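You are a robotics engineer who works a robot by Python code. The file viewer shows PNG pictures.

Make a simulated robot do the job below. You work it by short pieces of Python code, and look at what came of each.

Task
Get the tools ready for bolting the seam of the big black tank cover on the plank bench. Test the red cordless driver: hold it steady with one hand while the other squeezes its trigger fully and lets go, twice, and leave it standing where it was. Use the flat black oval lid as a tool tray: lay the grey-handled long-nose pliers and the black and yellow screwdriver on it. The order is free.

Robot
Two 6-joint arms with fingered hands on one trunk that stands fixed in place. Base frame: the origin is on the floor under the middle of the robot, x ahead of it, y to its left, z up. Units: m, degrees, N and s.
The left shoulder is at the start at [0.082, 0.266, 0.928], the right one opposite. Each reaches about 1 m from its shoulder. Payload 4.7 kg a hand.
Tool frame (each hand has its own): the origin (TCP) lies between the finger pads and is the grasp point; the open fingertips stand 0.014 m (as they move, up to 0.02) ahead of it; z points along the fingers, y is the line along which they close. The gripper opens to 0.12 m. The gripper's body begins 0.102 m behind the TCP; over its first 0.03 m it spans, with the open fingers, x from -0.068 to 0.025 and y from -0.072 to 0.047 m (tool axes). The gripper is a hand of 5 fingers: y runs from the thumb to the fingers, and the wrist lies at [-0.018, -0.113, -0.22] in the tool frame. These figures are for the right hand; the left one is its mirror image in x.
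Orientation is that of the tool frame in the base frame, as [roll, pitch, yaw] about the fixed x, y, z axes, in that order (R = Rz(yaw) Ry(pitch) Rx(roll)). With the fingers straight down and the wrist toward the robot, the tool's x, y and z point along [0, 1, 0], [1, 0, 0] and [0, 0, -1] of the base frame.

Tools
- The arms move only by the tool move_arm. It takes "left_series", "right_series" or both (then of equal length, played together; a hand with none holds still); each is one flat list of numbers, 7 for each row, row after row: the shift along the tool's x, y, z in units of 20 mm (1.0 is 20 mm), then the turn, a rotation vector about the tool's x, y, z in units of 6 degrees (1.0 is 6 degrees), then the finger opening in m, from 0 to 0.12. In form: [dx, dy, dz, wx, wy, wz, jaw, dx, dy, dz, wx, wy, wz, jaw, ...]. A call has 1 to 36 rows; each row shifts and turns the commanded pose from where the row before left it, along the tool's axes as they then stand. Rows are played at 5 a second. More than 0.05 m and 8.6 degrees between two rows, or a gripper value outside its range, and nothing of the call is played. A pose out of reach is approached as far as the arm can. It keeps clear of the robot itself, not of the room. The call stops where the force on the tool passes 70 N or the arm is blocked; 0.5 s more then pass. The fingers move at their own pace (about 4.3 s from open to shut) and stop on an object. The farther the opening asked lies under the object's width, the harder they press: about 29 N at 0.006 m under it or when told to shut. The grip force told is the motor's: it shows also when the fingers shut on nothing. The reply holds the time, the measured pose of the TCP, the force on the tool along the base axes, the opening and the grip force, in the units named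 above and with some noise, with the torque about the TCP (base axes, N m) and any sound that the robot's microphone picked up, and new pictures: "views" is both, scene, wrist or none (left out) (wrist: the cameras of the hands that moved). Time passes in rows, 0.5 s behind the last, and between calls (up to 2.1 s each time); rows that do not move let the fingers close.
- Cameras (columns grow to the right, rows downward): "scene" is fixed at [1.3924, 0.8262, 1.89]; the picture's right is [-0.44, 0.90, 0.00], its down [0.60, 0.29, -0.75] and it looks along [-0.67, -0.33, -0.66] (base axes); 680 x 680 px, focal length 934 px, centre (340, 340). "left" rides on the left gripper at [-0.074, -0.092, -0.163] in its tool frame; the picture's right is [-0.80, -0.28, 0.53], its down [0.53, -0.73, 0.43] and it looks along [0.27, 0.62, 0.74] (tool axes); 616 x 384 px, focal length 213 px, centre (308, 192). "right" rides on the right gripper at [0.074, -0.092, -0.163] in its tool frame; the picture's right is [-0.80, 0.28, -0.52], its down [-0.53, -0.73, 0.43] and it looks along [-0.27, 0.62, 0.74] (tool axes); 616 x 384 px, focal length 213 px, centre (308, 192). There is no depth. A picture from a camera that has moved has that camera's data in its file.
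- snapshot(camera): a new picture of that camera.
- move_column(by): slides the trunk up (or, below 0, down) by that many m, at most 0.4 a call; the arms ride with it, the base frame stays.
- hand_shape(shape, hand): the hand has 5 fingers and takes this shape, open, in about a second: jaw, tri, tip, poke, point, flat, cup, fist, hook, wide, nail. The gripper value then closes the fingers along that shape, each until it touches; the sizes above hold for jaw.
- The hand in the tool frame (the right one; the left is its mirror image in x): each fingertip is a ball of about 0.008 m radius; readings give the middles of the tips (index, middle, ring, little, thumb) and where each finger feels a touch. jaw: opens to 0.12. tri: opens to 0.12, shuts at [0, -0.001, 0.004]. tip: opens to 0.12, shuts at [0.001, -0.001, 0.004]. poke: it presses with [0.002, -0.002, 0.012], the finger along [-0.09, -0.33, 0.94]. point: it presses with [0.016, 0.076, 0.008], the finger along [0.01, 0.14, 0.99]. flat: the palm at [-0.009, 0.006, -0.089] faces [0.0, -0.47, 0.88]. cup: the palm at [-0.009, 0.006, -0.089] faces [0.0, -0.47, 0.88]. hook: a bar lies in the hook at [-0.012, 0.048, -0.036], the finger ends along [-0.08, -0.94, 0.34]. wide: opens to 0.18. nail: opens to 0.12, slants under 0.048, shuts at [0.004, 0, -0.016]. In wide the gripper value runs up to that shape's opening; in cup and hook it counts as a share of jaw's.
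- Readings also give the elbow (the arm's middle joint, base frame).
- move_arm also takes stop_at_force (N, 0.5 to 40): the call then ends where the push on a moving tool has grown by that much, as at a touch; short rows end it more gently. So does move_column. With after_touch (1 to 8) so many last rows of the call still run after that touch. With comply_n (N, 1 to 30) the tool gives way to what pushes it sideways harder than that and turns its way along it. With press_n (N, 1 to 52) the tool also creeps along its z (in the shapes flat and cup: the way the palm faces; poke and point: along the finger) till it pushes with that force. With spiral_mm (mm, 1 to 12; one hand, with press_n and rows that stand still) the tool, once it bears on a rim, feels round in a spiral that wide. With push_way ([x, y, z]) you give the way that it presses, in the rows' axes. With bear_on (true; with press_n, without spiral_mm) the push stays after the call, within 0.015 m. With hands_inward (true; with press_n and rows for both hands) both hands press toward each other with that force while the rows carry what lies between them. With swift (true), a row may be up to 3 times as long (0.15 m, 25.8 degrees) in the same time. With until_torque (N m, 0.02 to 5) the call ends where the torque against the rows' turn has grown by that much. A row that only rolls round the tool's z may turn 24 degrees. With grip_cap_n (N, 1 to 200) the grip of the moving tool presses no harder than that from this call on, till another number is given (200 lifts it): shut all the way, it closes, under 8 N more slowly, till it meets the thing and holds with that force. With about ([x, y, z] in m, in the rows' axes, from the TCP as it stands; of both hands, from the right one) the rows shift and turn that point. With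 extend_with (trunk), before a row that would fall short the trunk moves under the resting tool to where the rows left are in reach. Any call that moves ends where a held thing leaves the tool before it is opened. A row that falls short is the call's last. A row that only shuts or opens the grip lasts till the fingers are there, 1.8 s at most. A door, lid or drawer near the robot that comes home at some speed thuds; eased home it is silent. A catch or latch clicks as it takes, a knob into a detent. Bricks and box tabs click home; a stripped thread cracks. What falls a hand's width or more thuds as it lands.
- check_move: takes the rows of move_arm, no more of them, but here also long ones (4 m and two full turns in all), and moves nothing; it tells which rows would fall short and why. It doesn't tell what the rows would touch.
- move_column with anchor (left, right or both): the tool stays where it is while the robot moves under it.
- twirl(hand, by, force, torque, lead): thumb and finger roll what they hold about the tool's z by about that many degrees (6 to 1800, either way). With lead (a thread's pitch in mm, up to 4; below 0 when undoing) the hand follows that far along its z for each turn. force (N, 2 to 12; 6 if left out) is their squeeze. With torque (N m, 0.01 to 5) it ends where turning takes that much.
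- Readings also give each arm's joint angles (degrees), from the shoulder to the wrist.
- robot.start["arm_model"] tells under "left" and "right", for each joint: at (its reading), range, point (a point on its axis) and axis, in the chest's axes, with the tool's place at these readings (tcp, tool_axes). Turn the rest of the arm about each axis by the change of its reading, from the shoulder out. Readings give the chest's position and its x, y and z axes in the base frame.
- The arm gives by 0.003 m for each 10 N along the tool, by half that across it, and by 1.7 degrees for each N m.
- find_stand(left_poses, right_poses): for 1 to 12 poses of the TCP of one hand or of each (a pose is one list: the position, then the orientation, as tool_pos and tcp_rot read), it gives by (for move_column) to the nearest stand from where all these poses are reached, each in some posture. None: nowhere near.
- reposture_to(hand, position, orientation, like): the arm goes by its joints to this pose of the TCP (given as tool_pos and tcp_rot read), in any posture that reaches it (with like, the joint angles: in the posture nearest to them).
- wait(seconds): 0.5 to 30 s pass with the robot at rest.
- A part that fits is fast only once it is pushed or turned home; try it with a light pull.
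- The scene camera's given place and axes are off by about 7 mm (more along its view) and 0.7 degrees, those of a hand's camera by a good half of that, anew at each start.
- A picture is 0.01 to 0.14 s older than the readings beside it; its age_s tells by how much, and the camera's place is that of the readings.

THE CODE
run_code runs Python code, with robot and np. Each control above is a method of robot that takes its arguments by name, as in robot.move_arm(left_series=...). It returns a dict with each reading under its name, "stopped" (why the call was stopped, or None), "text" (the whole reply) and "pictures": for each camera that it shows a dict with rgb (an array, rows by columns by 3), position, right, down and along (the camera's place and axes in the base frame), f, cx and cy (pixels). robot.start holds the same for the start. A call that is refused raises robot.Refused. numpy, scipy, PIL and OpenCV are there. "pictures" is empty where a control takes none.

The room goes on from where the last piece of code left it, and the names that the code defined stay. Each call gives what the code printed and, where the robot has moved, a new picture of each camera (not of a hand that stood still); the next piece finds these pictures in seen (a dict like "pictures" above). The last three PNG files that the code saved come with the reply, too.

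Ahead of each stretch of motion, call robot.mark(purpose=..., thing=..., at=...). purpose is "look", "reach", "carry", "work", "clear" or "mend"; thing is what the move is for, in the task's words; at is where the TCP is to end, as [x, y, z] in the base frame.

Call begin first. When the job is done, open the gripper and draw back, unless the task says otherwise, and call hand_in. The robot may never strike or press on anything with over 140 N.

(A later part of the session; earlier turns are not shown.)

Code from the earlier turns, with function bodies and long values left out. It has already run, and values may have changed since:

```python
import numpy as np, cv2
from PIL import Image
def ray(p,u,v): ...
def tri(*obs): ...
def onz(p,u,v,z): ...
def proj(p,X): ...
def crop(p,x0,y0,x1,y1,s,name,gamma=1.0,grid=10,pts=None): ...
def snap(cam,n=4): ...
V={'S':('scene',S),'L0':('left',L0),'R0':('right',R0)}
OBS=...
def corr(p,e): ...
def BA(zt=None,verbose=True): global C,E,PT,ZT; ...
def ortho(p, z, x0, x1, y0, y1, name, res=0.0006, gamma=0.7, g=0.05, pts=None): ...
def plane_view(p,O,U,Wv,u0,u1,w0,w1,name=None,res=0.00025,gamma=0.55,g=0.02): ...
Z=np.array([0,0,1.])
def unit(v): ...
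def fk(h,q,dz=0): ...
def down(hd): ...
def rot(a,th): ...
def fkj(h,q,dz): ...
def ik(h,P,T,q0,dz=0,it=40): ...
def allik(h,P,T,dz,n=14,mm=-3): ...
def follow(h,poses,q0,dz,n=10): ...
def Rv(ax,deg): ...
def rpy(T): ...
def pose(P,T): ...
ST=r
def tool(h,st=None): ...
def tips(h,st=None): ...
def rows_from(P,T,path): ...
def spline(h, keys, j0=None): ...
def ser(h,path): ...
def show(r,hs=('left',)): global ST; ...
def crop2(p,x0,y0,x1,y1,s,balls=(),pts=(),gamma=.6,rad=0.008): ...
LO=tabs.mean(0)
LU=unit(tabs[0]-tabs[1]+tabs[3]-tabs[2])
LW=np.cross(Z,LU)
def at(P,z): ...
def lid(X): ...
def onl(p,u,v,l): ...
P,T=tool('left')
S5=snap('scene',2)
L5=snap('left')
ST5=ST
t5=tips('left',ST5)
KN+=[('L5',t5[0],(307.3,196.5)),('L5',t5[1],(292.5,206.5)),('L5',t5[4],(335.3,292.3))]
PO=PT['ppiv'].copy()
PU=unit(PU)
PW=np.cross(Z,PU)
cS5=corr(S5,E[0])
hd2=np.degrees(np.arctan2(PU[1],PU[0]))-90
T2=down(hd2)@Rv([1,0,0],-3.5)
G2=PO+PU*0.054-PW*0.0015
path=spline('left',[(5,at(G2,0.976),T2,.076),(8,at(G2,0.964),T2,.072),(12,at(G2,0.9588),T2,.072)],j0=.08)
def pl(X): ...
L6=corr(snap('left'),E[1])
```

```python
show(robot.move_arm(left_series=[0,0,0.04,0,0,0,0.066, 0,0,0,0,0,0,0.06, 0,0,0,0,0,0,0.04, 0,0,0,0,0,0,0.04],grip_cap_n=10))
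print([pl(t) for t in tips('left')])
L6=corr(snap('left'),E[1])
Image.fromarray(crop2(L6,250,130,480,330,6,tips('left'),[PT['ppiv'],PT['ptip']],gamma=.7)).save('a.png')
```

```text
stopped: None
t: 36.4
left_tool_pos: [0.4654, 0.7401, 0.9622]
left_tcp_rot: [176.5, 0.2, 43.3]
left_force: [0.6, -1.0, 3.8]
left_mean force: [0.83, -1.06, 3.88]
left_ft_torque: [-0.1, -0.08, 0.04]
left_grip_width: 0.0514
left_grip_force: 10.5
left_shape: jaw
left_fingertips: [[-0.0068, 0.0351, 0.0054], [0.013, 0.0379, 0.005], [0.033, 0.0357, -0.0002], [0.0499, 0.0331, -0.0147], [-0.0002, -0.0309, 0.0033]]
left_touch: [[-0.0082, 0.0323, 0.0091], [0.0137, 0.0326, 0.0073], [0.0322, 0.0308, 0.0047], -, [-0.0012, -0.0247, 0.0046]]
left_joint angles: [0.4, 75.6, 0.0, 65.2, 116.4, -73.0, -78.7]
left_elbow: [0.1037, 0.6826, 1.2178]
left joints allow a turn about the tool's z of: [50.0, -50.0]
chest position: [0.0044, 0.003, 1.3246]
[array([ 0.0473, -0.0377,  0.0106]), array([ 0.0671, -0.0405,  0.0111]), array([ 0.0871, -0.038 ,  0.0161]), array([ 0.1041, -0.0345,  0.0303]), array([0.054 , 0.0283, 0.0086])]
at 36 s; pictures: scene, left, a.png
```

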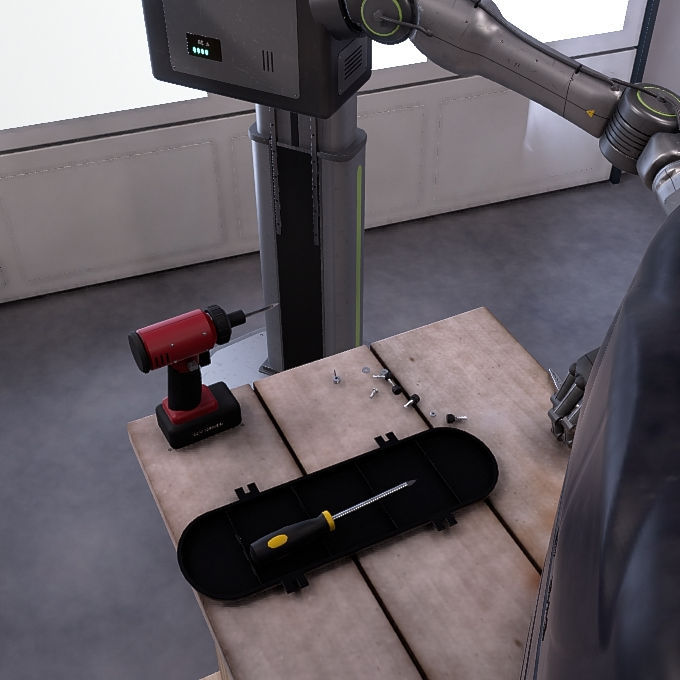

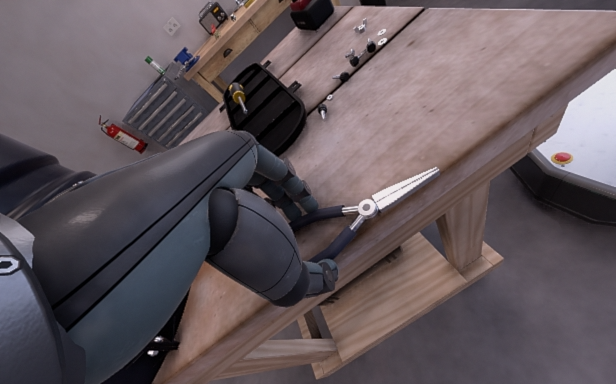

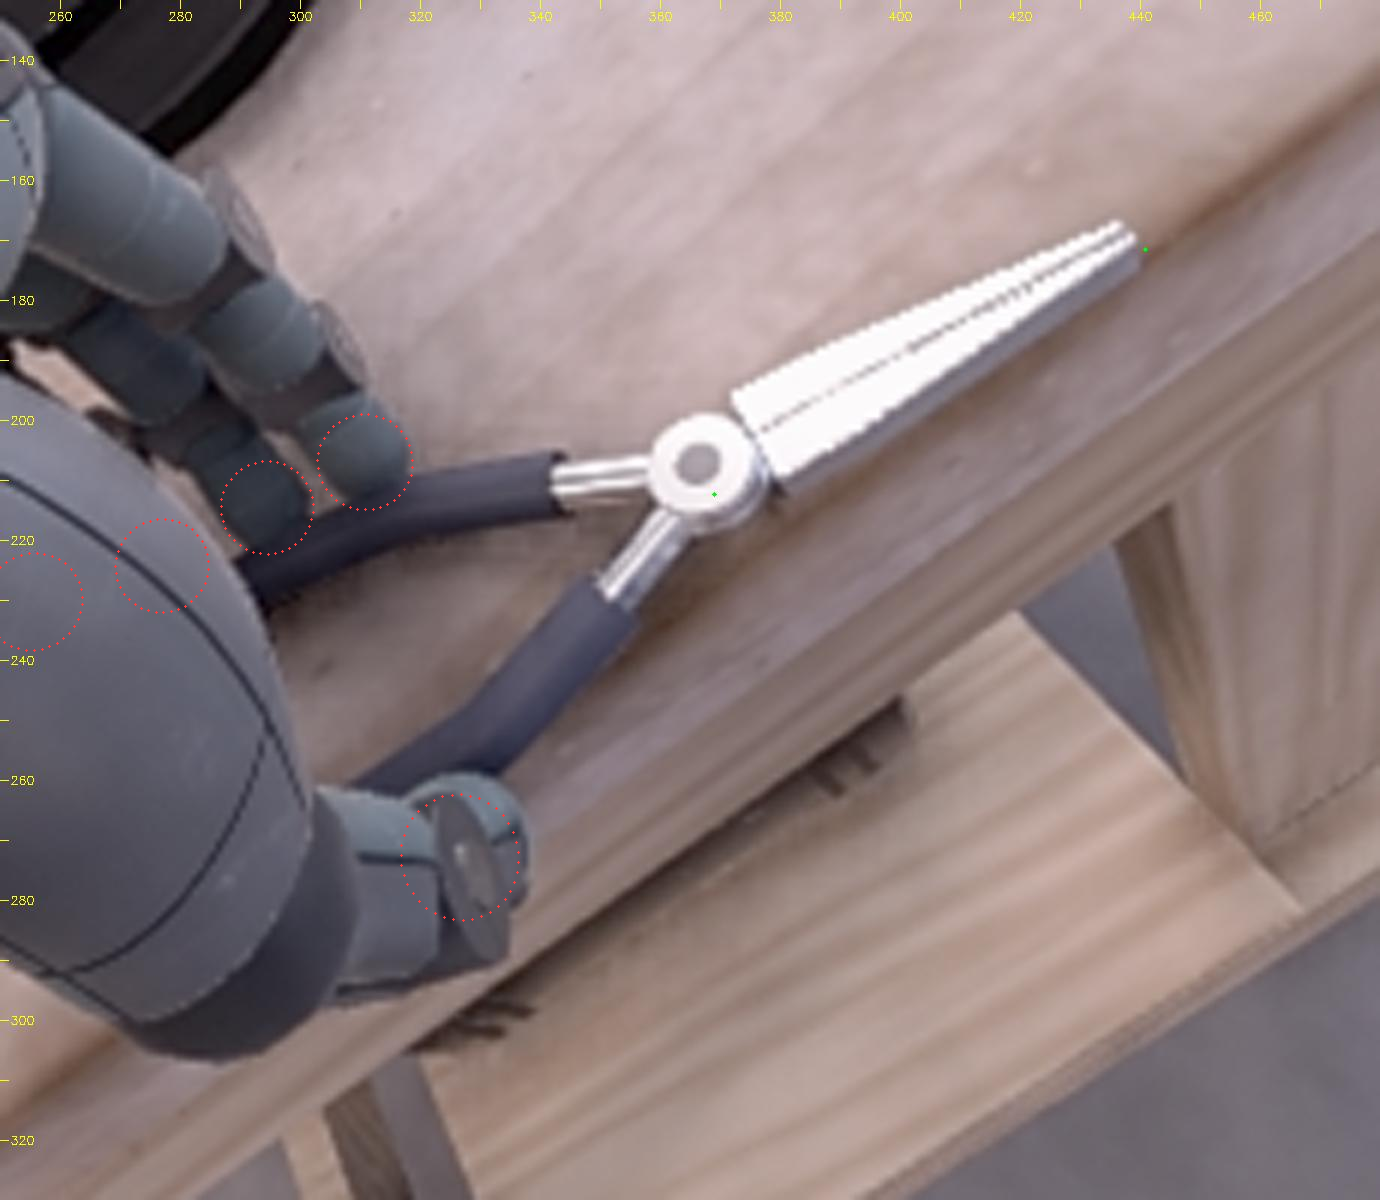

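```python
P,T=tool('left');ST6=ST
D2=LO+LU*(-0.124)+LW*(-0.011)
robot.mark(purpose='carry',thing='grey-handled long-nose pliers',at=at(D2,0.974).tolist())
dirn=unit(at(D2,0)-at(P,0))
path=spline('left',[(2,P+dirn*.012+Z*.002,T,.04),(4,P+dirn*.035+Z*.006,Rv(Z,6)@T,.04),(7,P+dirn*.06+Z*.016,Rv(Z,15)@T,.04)])
show(robot.move_arm(left_series=ser('left',path)))
L7=corr(snap('left',1),E[1]);S7=corr(snap('scene',1),E[0])
Image.fromarray(crop2(L7,250,130,480,330,6,tips('left'),gamma=.7)).save('a.png')
```

```text
stopped: stopped in row 7 (left hand): the held thing left the tool; the commanded pose is now the measured one
t: 38.8
left_tool_pos: [0.5056, 0.6983, 0.9758]
left_tcp_rot: [176.6, 0.2, 58.0]
left_force: [0.3, -0.4, -0.5]
left_ft_torque: [0.03, 0.04, -0.01]
left_grip_width: 0.0392
left_grip_force: 0.1
left_shape: jaw
left_fingertips: [[-0.0071, 0.0276, 0.0047], [0.0121, 0.0276, 0.0047], [0.0326, 0.0292, 0.0008], [0.0498, 0.0325, -0.0139], [0.0001, -0.029, 0.0042]]
left_joint angles: [-2.5, 76.9, 0.0, 79.2, 109.3, -57.6, -54.0]
left_elbow: [0.0895, 0.6832, 1.2276]
left joints allow a turn about the tool's z of: [60.0, -130.0]
chest position: [0.0045, 0.0041, 1.3259]
stopped in row 7 (left hand): the held thing left the tool; the commanded pose is now the measured one
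at 39 s; pictures: scene, left, a.png
```

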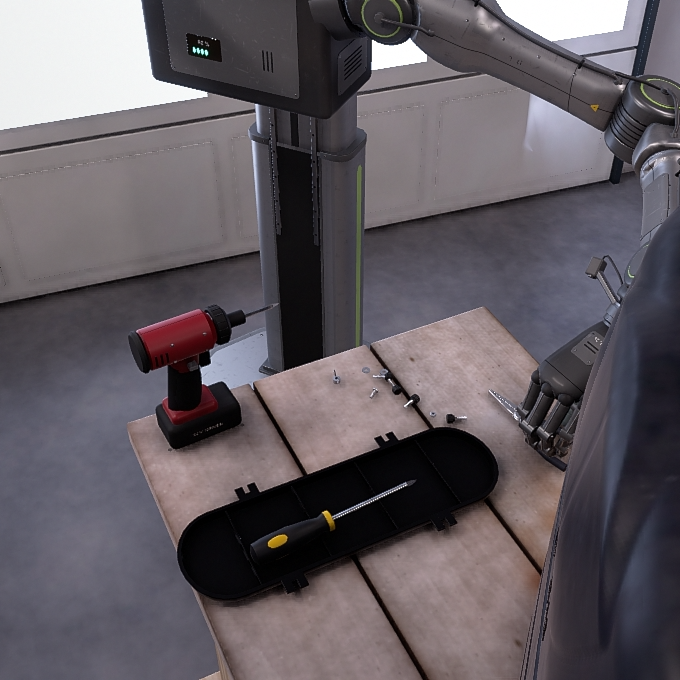

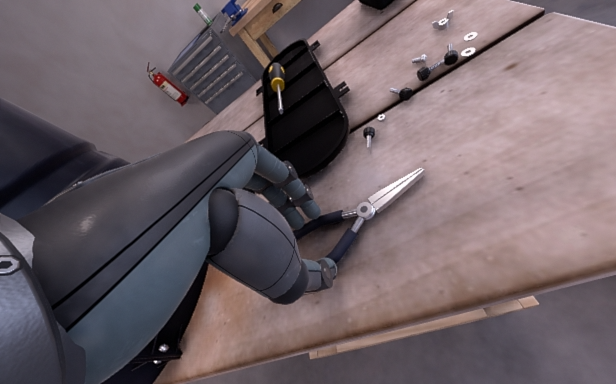

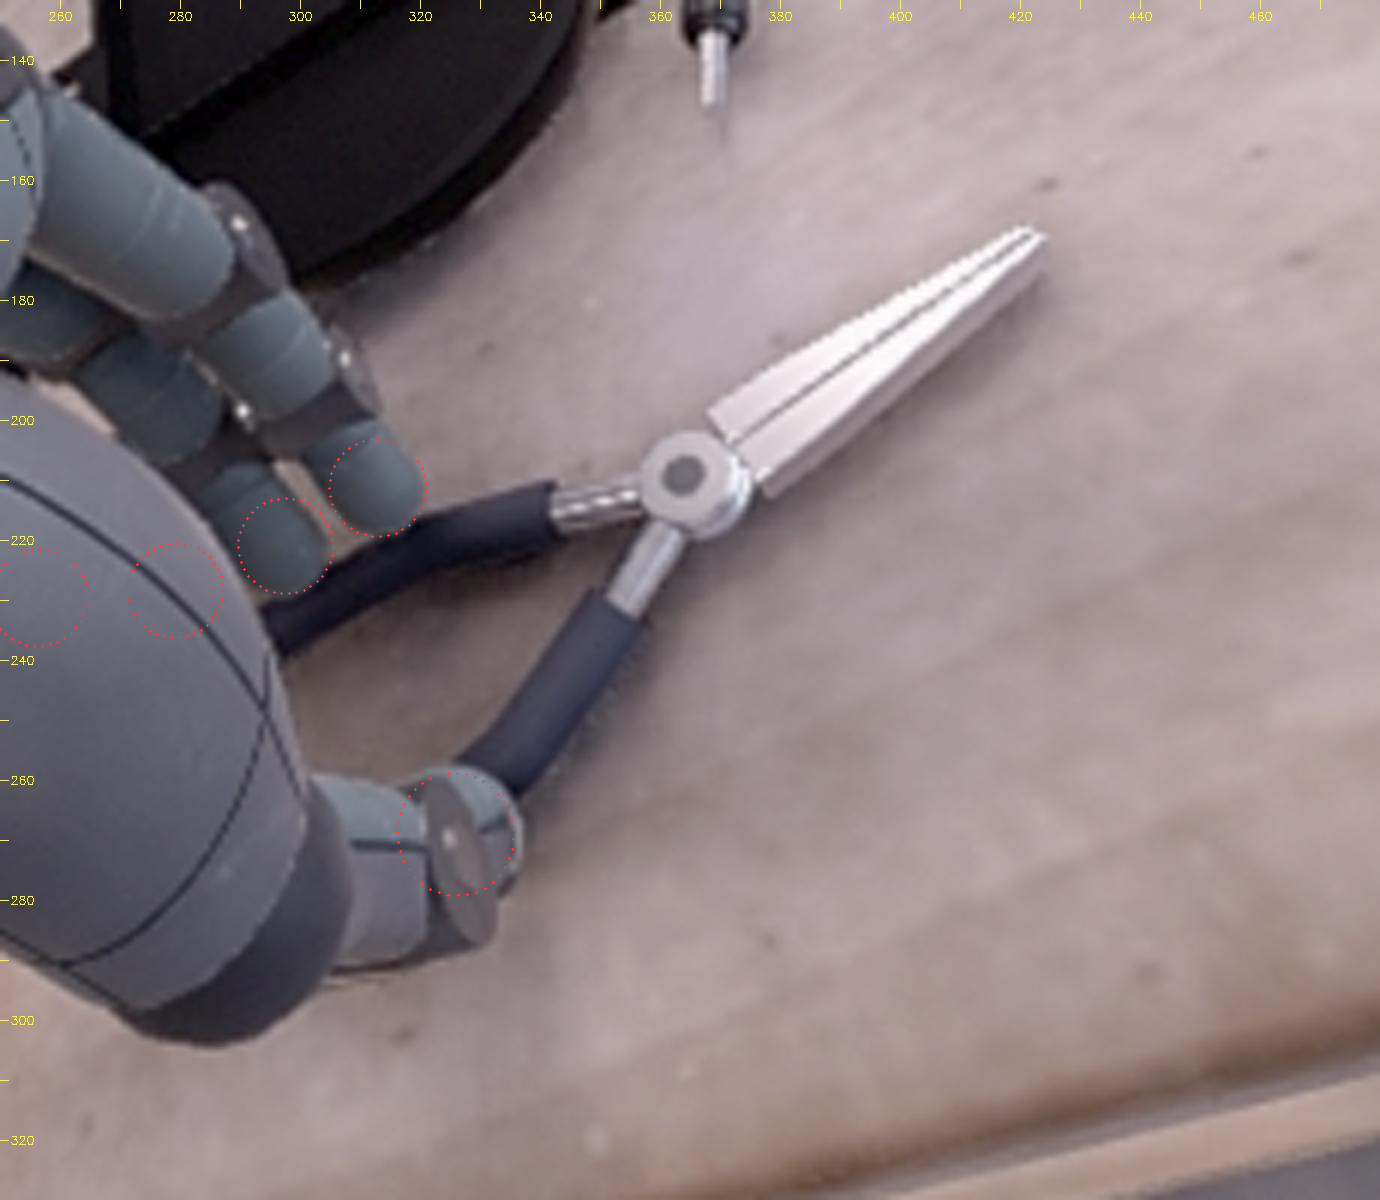

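```python
L7=corr(snap('left'),E[1])
piv=onz(L7,363.6,209.3,0.9576);ptp=onz(L7,422,168.3,0.957);print(piv,ptp,onz(S7,489,390,0.957))
PO=at(piv,ZT+.005);PU=unit(at(piv,0)-at(ptp,0));PW=np.cross(Z,PU);hd3=np.degrees(np.arctan2(PU[1],PU[0]))-90;print(hd3)
T3=down(hd3);G3=PO+PU*0.016
robot.mark(purpose='mend',thing='grey-handled long-nose pliers',at=at(G3,0.96).tolist())
P,T=tool('left')
path=spline('left',[(2,at(P+(G3-P)*.25,0.986),T3,.04),(5,at(G3,0.992),T3,.04)])
show(robot.move_arm(left_series=ser('left',path)))
show(robot.hand_shape(shape='nail',hand='left'))
P,T=tool('left')
path=spline('left',[(14,at(G3,0.980),T3,.04)],j0=ST['left_grip_width'])
show(robot.move_arm(left_series=ser('left',path)))
print([pl(t) for t in tips('left')])
L8=corr(snap('left'),E[1]);S8=corr(snap('scene'),E[0])
Image.fromarray(crop2(L8,240,150,420,320,7,tips('left'),gamma=.6)).save('a.png')
Image.fromarray(crop2(S8,460,330,590,480,8,tips('left'),gamma=.6)).save('b.png')
```

```text
[0.4877 0.6509 0.9576] [0.4603 0.5952 0.957 ] [0.4601 0.595  0.957 ]
-26.19354196314822
stopped: None
t: 40.4
left_tool_pos: [0.4958, 0.6658, 0.9923]
left_tcp_rot: [180.0, -0.1, 64.0]
left_force: [-0.3, -0.4, 0.3]
left_ft_torque: [-0.03, 0.0, 0.0]
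left_grip_width: 0.0392
left_grip_force: 0.0
left_shape: jaw
left_fingertips: [[-0.0071, 0.0276, 0.0047], [0.0121, 0.0276, 0.0047], [0.0326, 0.0292, 0.0008], [0.0498, 0.0325, -0.0139], [-0.0006, -0.0302, 0.0036]]
left_joint angles: [-7.9, 81.8, 0.0, 91.5, 102.3, -50.5, -35.5]
left_elbow: [0.073, 0.6885, 1.2603]
left joints allow a turn about the tool's z of: [70.0, -110.0]
chest position: [0.0044, 0.005, 1.3244]
stopped: None
t: 41.3
left_tool_pos: [0.4956, 0.6658, 0.9925]
left_tcp_rot: [179.9, 0.0, 64.0]
left_force: [-0.1, 0.3, 0.8]
left_ft_torque: [-0.01, 0.01, 0.01]
left_grip_width: 0.1116
left_grip_force: 0.0
left_shape: nail
left_fingertips: [[0.0, 0.0649, 0.004], [0.0114, -0.0039, -0.0523], [0.0289, -0.01, -0.0628], [0.0441, -0.0106, -0.0682], [-0.0004, -0.066, 0.003]]
left_joint angles: [-7.9, 81.9, 0.0, 91.5, 102.4, -50.4, -35.6]
left_elbow: [0.0736, 0.6894, 1.2644]
chest position: [0.0043, 0.0051, 1.3244]
stopped: None
t: 45.6
left_tool_pos: [0.4934, 0.6638, 0.9799]
left_tcp_rot: [179.8, 0.2, 63.9]
left_force: [0.7, 0.3, 0.1]
left_ft_torque: [-0.02, 0.01, 0.03]
left_grip_width: 0.0401
left_grip_force: 0.1
left_shape: nail
left_fingertips: [[-0.0024, 0.0293, -0.0152], [0.0114, -0.0052, -0.0557], [0.0291, -0.0094, -0.0655], [0.0435, -0.0104, -0.0745], [-0.002, -0.0295, -0.0172]]
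left_joint angles: [-7.6, 80.1, 0.0, 91.2, 100.8, -50.7, -35.8]
left_elbow: [0.0743, 0.6872, 1.2517]
left joints allow a turn about the tool's z of: [70.0, -110.0]
chest position: [0.0044, 0.005, 1.3244]
[array([ 0.0118, -0.0287,  0.0468]), array([0.0257, 0.006 , 0.0871]), array([0.0434, 0.0103, 0.0969]), array([0.0578, 0.0113, 0.1058]), array([0.0121, 0.0301, 0.0486])]
at 46 s; pictures: scene, left, a.png, b.png
```

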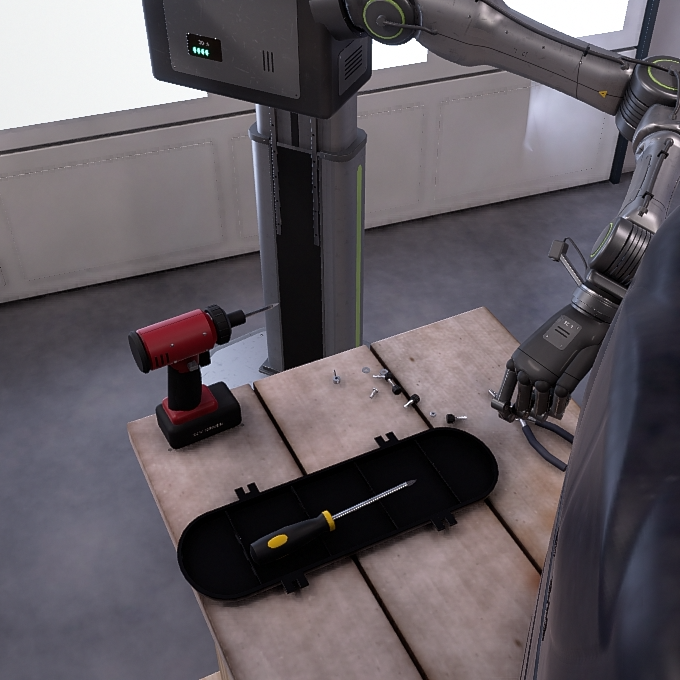

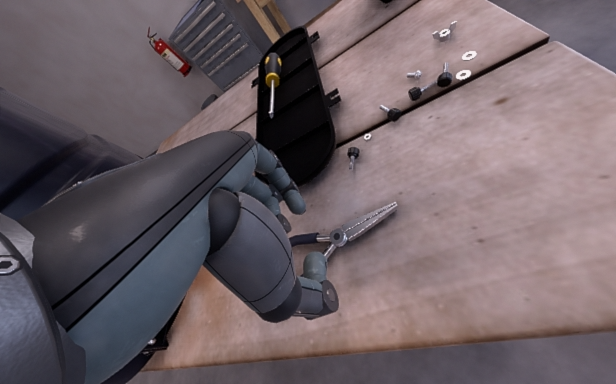

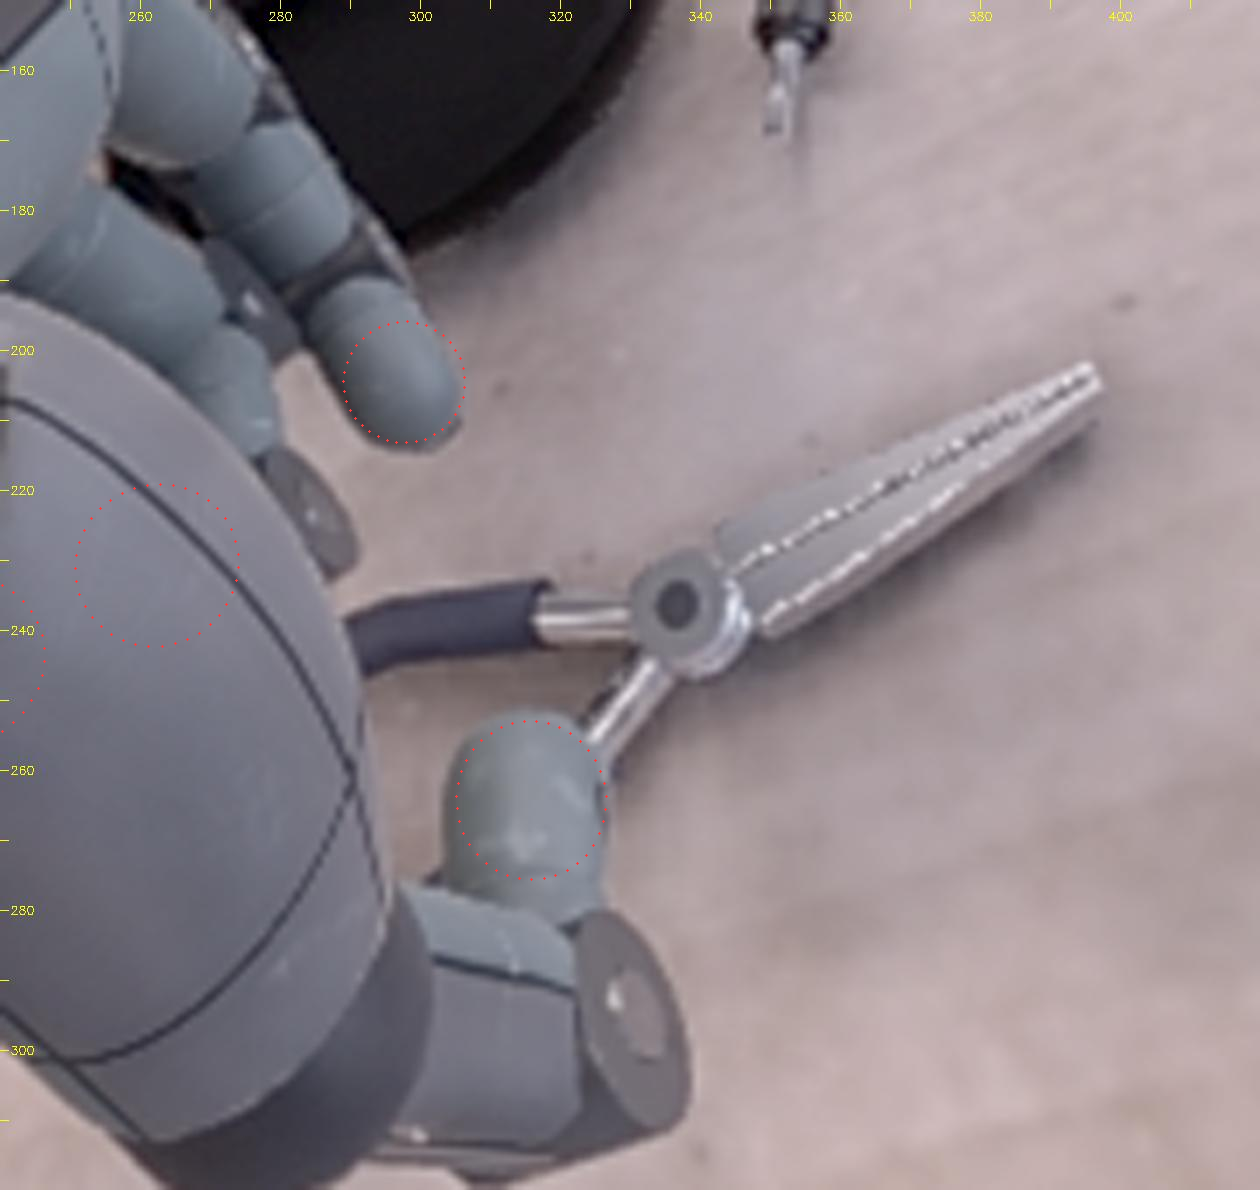

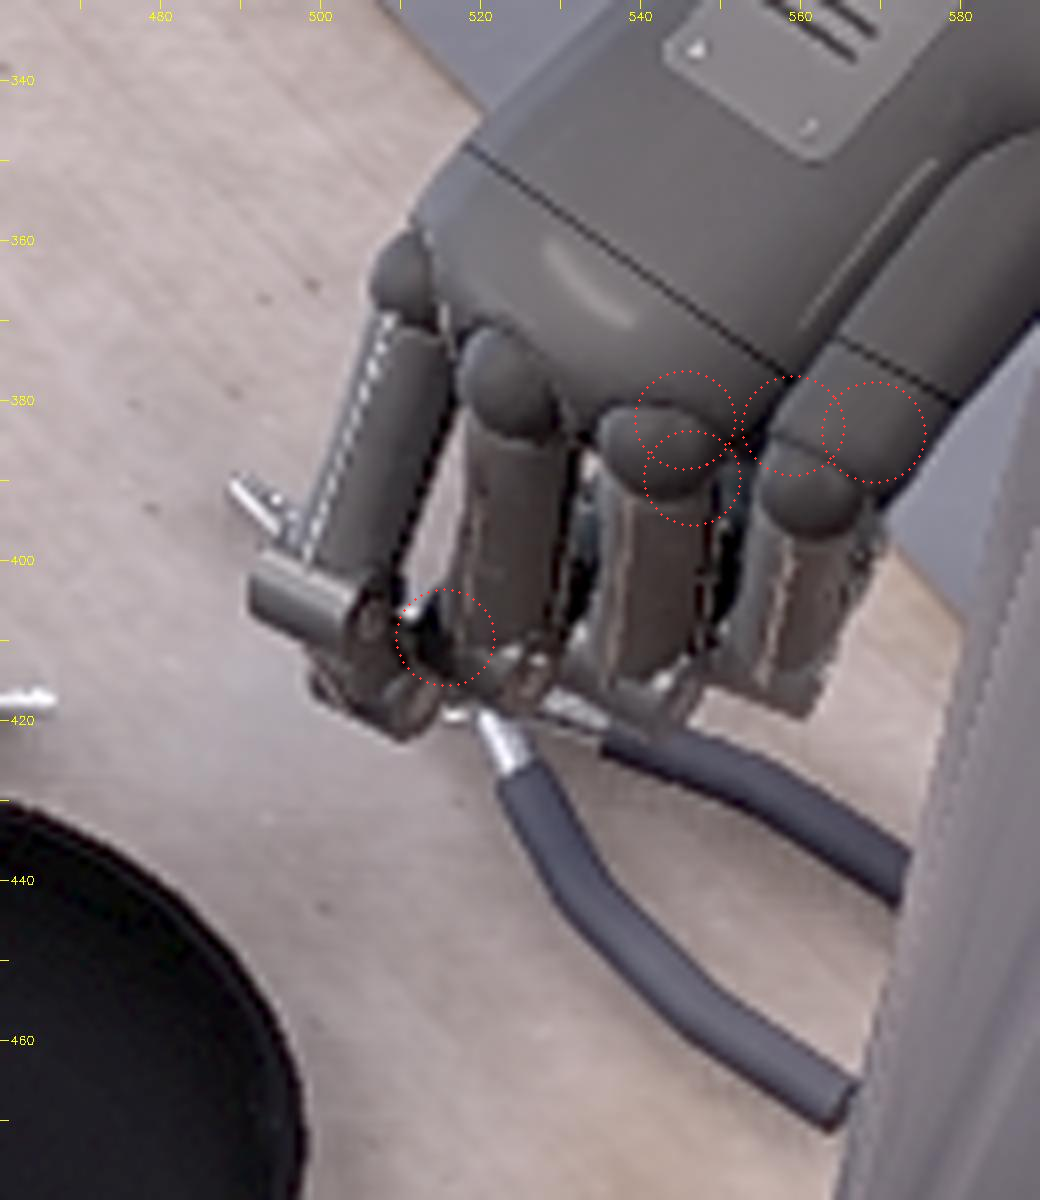

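```python
piv=onz(L8,336.7,236.3,0.9576);print(pl(piv),pl(onz(L8,396.3,203.3,0.957)))
G3=PO+PU*0.021
robot.mark(purpose='mend',thing='grey-handled long-nose pliers',at=at(G3,0.945).tolist())
path=spline('left',[(4,at(G3,0.962),T3,.044),(7,at(G3,0.949),T3,.044),(11,at(G3,0.941),T3,.044)],j0=.044)
show(robot.move_arm(left_series=ser('left',path),stop_at_force=2.5))
print([pl(t) for t in tips('left')[[0,4]]])
L8=corr(snap('left'),E[1]);S8=corr(snap('scene'),E[0])
Image.fromarray(crop2(L8,240,150,420,320,7,tips('left'),gamma=.6)).save('a.png')
```

```text
[ 0.0002 -0.0001  0.0092] [-0.0619  0.0003  0.0086]
stopped: stopped in row 11 (left hand): the force on the tool changed by as much as was asked; the commanded pose now lies on the row's line, as far along as the tool got
t: 48.5
left_tool_pos: [0.4975, 0.6698, 0.9432]
left_tcp_rot: [-179.7, -0.1, 63.4]
left_force: [-0.2, 0.3, 2.8]
left_ft_torque: [0.0, -0.05, -0.02]
left_grip_width: 0.0437
left_grip_force: 0.1
left_shape: nail
left_fingertips: [[-0.0016, 0.0298, -0.015], [0.0114, -0.0052, -0.0557], [0.0291, -0.0094, -0.0655], [0.0435, -0.0104, -0.0745], [-0.003, -0.0311, -0.0172]]
left_touch: [[-0.0061, 0.0261, -0.0057], -, -, -, -]
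left_joint angles: [-5.1, 74.5, 0.0, 87.5, 96.7, -53.6, -38.9]
left_elbow: [0.0824, 0.6794, 1.2097]
left joints allow a turn about the tool's z of: [70.0, -120.0]
chest position: [0.0043, 0.0049, 1.3244]
stopped in row 11 (left hand): the force on the tool changed by as much as was asked; the commanded pose now lies on the row's line, as far along as the tool got
[array([ 0.0194, -0.0303,  0.0096]), array([0.0185, 0.0306, 0.0122])]
at 48 s; pictures: scene, left, a.png
```

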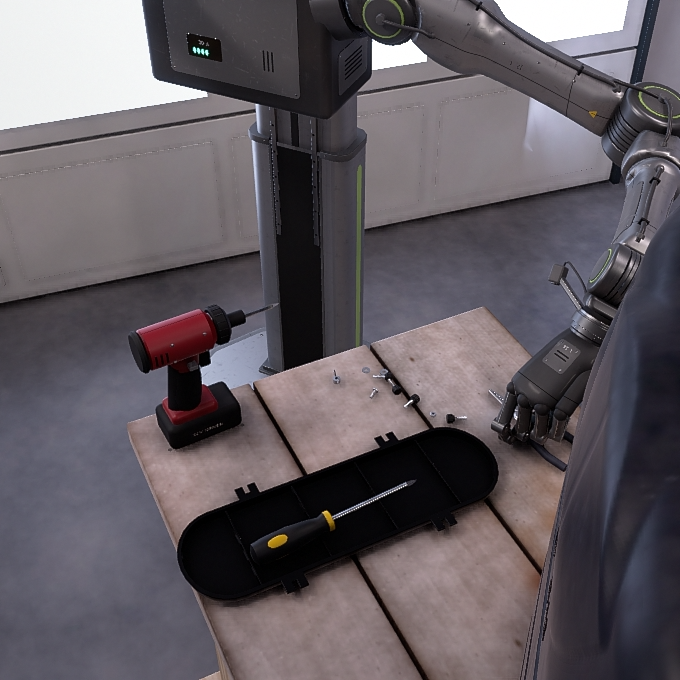

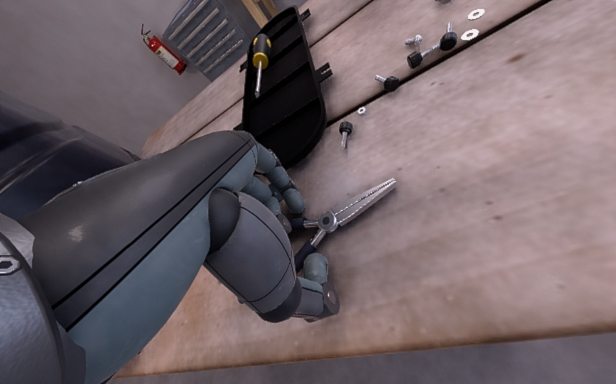

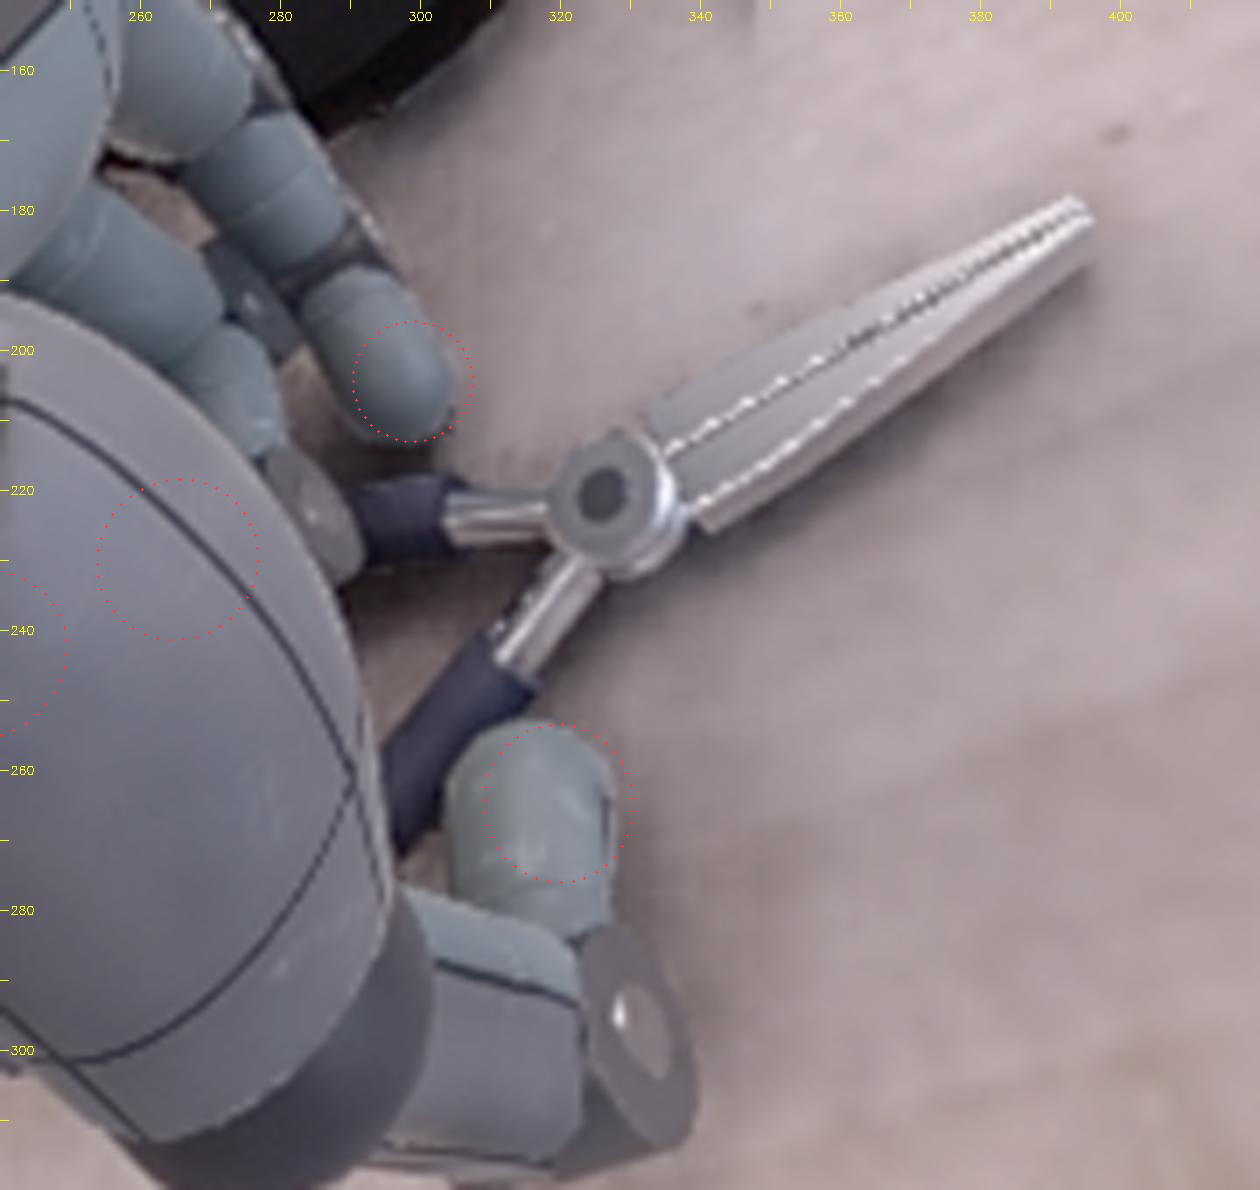

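```python
show(robot.move_arm(left_series=[0,0,0,-0.25,0,0,0.044]+[0,0,0,0,0,0,0.044]*2,press_n=3))
show(robot.move_arm(left_series=[0,0,0,0,0,0,0.0]*2,press_n=3,grip_cap_n=7))
print([pl(t) for t in tips('left')[[0,4]]])
L8=corr(snap('left'),E[1]);S8=corr(snap('scene'),E[0]);ST8=ST
Image.fromarray(crop2(L8,240,150,420,320,7,tips('left'),gamma=.6)).save('a.png')
```

```text
stopped: None
t: 49.2
left_tool_pos: [0.4971, 0.6711, 0.9443]
left_tcp_rot: [178.8, -0.3, 63.4]
left_force: [-0.4, 0.1, 2.3]
left_mean force: [0.59, -0.04, 2.04]
left_ft_torque: [-0.04, -0.07, 0.02]
left_grip_width: 0.0444
left_grip_force: 0.0
left_shape: nail
left_fingertips: [[-0.0025, 0.0311, -0.0149], [0.0114, -0.0052, -0.0557], [0.0291, -0.0094, -0.0655], [0.0435, -0.0104, -0.0745], [-0.003, -0.0311, -0.0172]]
left_touch: [[-0.0059, 0.0274, -0.0061], -, -, -, -]
left_joint angles: [-6.1, 74.7, 0.0, 87.3, 98.6, -51.7, -40.6]
left_elbow: [0.0773, 0.6801, 1.2096]
left joints allow a turn about the tool's z of: [80.0, -120.0]
chest position: [0.004, 0.0048, 1.3245]
stopped: None
t: 51.1
left_tool_pos: [0.4966, 0.6711, 0.9439]
left_tcp_rot: [178.9, -0.2, 63.4]
left_force: [-1.0, -1.1, 2.6]
left_mean force: [-0.35, -0.32, 1.48]
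left_ft_torque: [-0.01, 0.01, -0.07]
left_grip_width: 0.0285
left_grip_force: 4.0
left_shape: nail
left_fingertips: [[-0.0039, 0.0219, -0.0147], [0.0102, -0.0039, -0.0648], [0.0291, -0.0085, -0.0727], [0.0432, -0.0078, -0.0795], [-0.0035, -0.0241, -0.0168]]
left_touch: [[-0.0005, 0.0171, -0.0111], -, -, -, [0.0004, -0.0178, -0.0135]]
left_joint angles: [-6.1, 74.7, 0.0, 87.3, 98.5, -51.8, -40.6]
left_elbow: [0.0773, 0.6801, 1.2096]
left joints allow a turn about the tool's z of: [80.0, -120.0]
chest position: [0.0041, 0.0047, 1.3245]
[array([ 0.0179, -0.0207,  0.0106]), array([0.0187, 0.0254, 0.0118])]
at 51 s; pictures: scene, left, a.png
```

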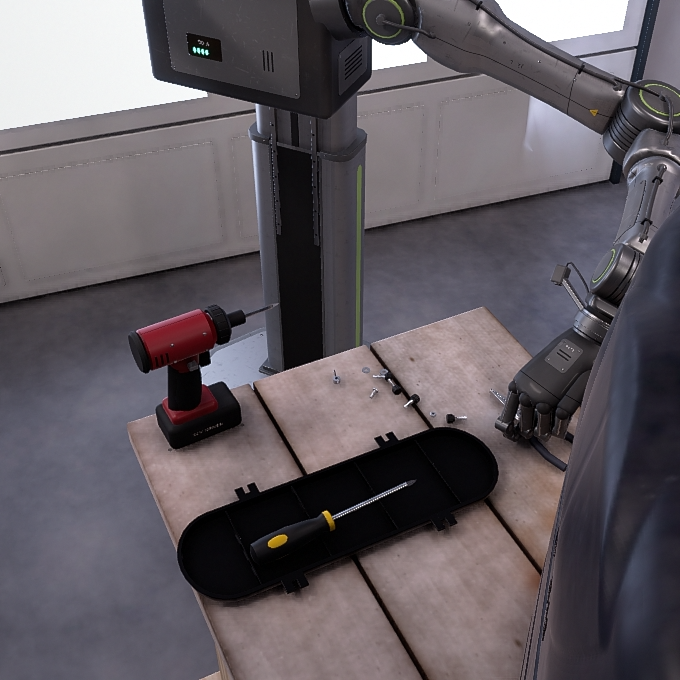

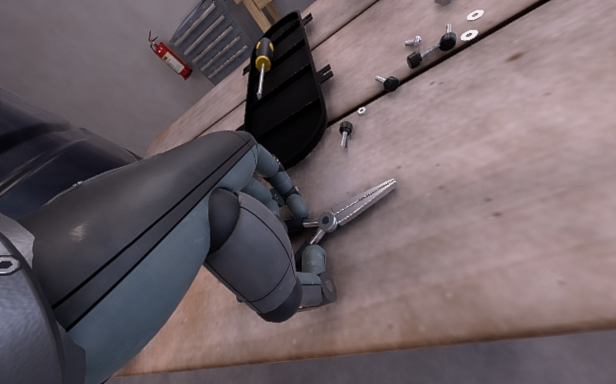

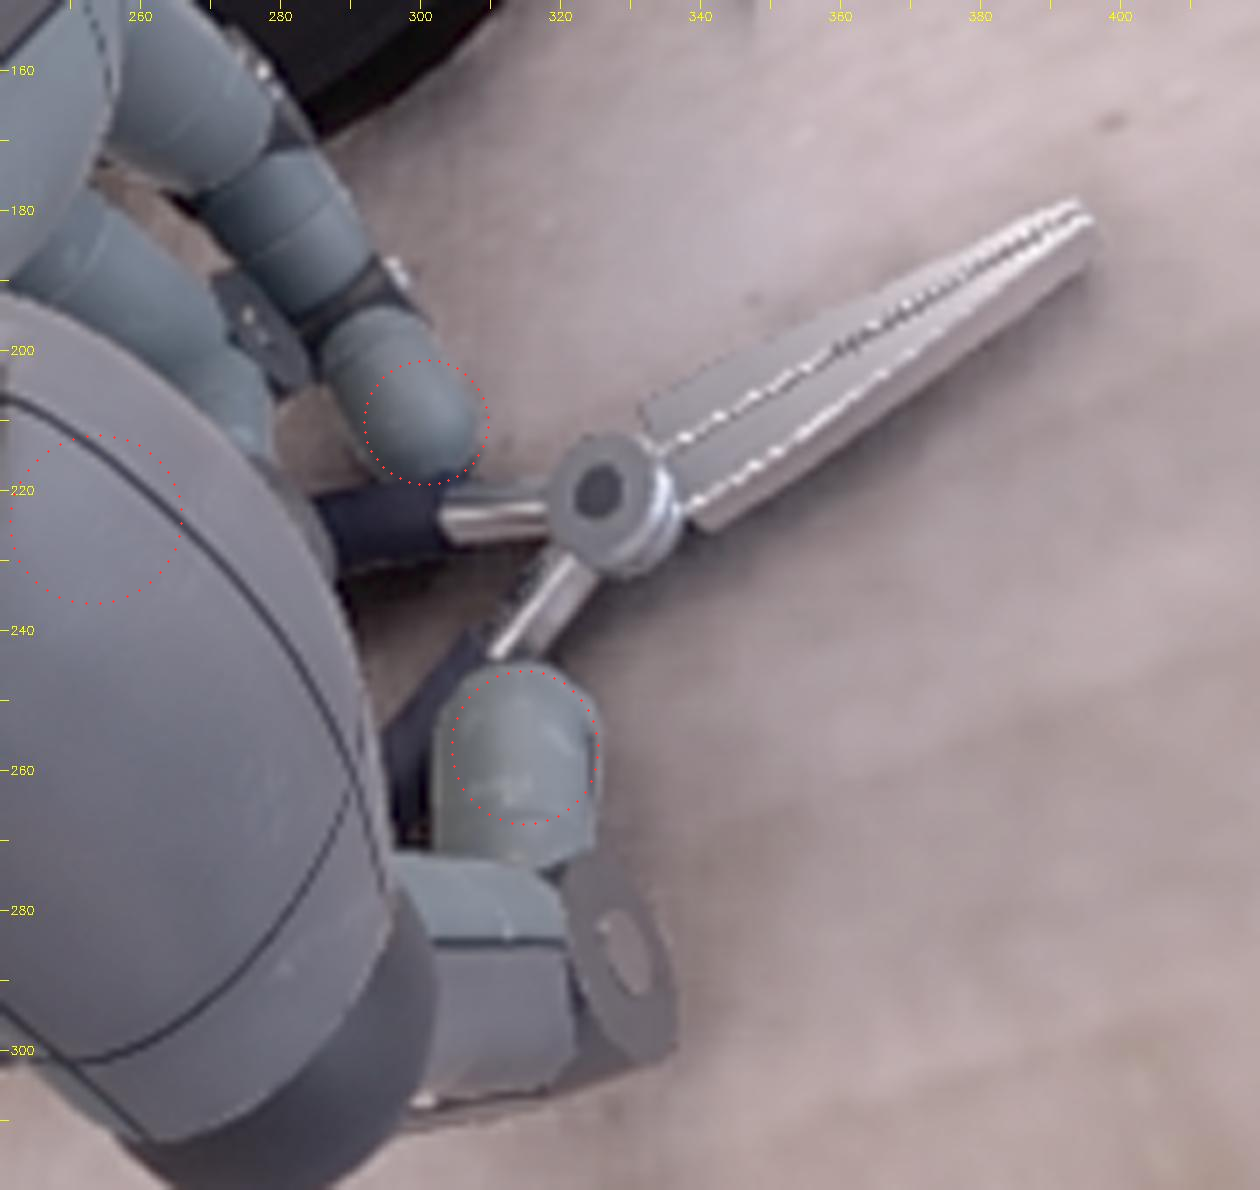

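```python
D2=LO+LU*(-0.10)+LW*(-0.015)
robot.mark(purpose='carry',thing='grey-handled long-nose pliers',at=at(D2,0.956).tolist())
show(robot.move_arm(left_series=[0,0,-0.15,0,0,0,0.0, 0,0,-0.25,0,0,0,0.0, 0,0,-0.3,0,0,0,0.0]))
L9=corr(snap('left',2),E[1]);S9=corr(snap('scene',2),E[0])
Image.fromarray(crop2(L9,240,150,420,320,7,tips('left'),gamma=.6)).save('a.png')
Image.fromarray(crop2(S9,460,330,590,480,8,gamma=.6)).save('b.png')
```

```text
stopped: None
t: 52.5
left_tool_pos: [0.497, 0.6716, 0.9556]
left_tcp_rot: [178.9, -0.2, 63.4]
left_force: [-0.2, 0.2, -1.4]
left_ft_torque: [-0.02, -0.05, 0.01]
left_grip_width: 0.0276
left_grip_force: 6.5
left_shape: nail
left_fingertips: [[-0.0039, 0.0219, -0.0147], [0.0107, -0.0027, -0.065], [0.03, -0.0064, -0.0743], [0.0444, -0.0081, -0.0811], [-0.0035, -0.0241, -0.0168]]
left_touch: [[0.0021, 0.0161, -0.0084], -, -, -, [0.0015, -0.0174, -0.0108]]
left_joint angles: [-6.6, 76.5, 0.0, 88.1, 100.0, -51.3, -40.0]
left_elbow: [0.0769, 0.682, 1.2219]
left joints allow a turn about the tool's z of: [70.0, -120.0]
chest position: [0.0046, 0.0052, 1.3244]
at 52 s; pictures: scene, left, a.png, b.png
```

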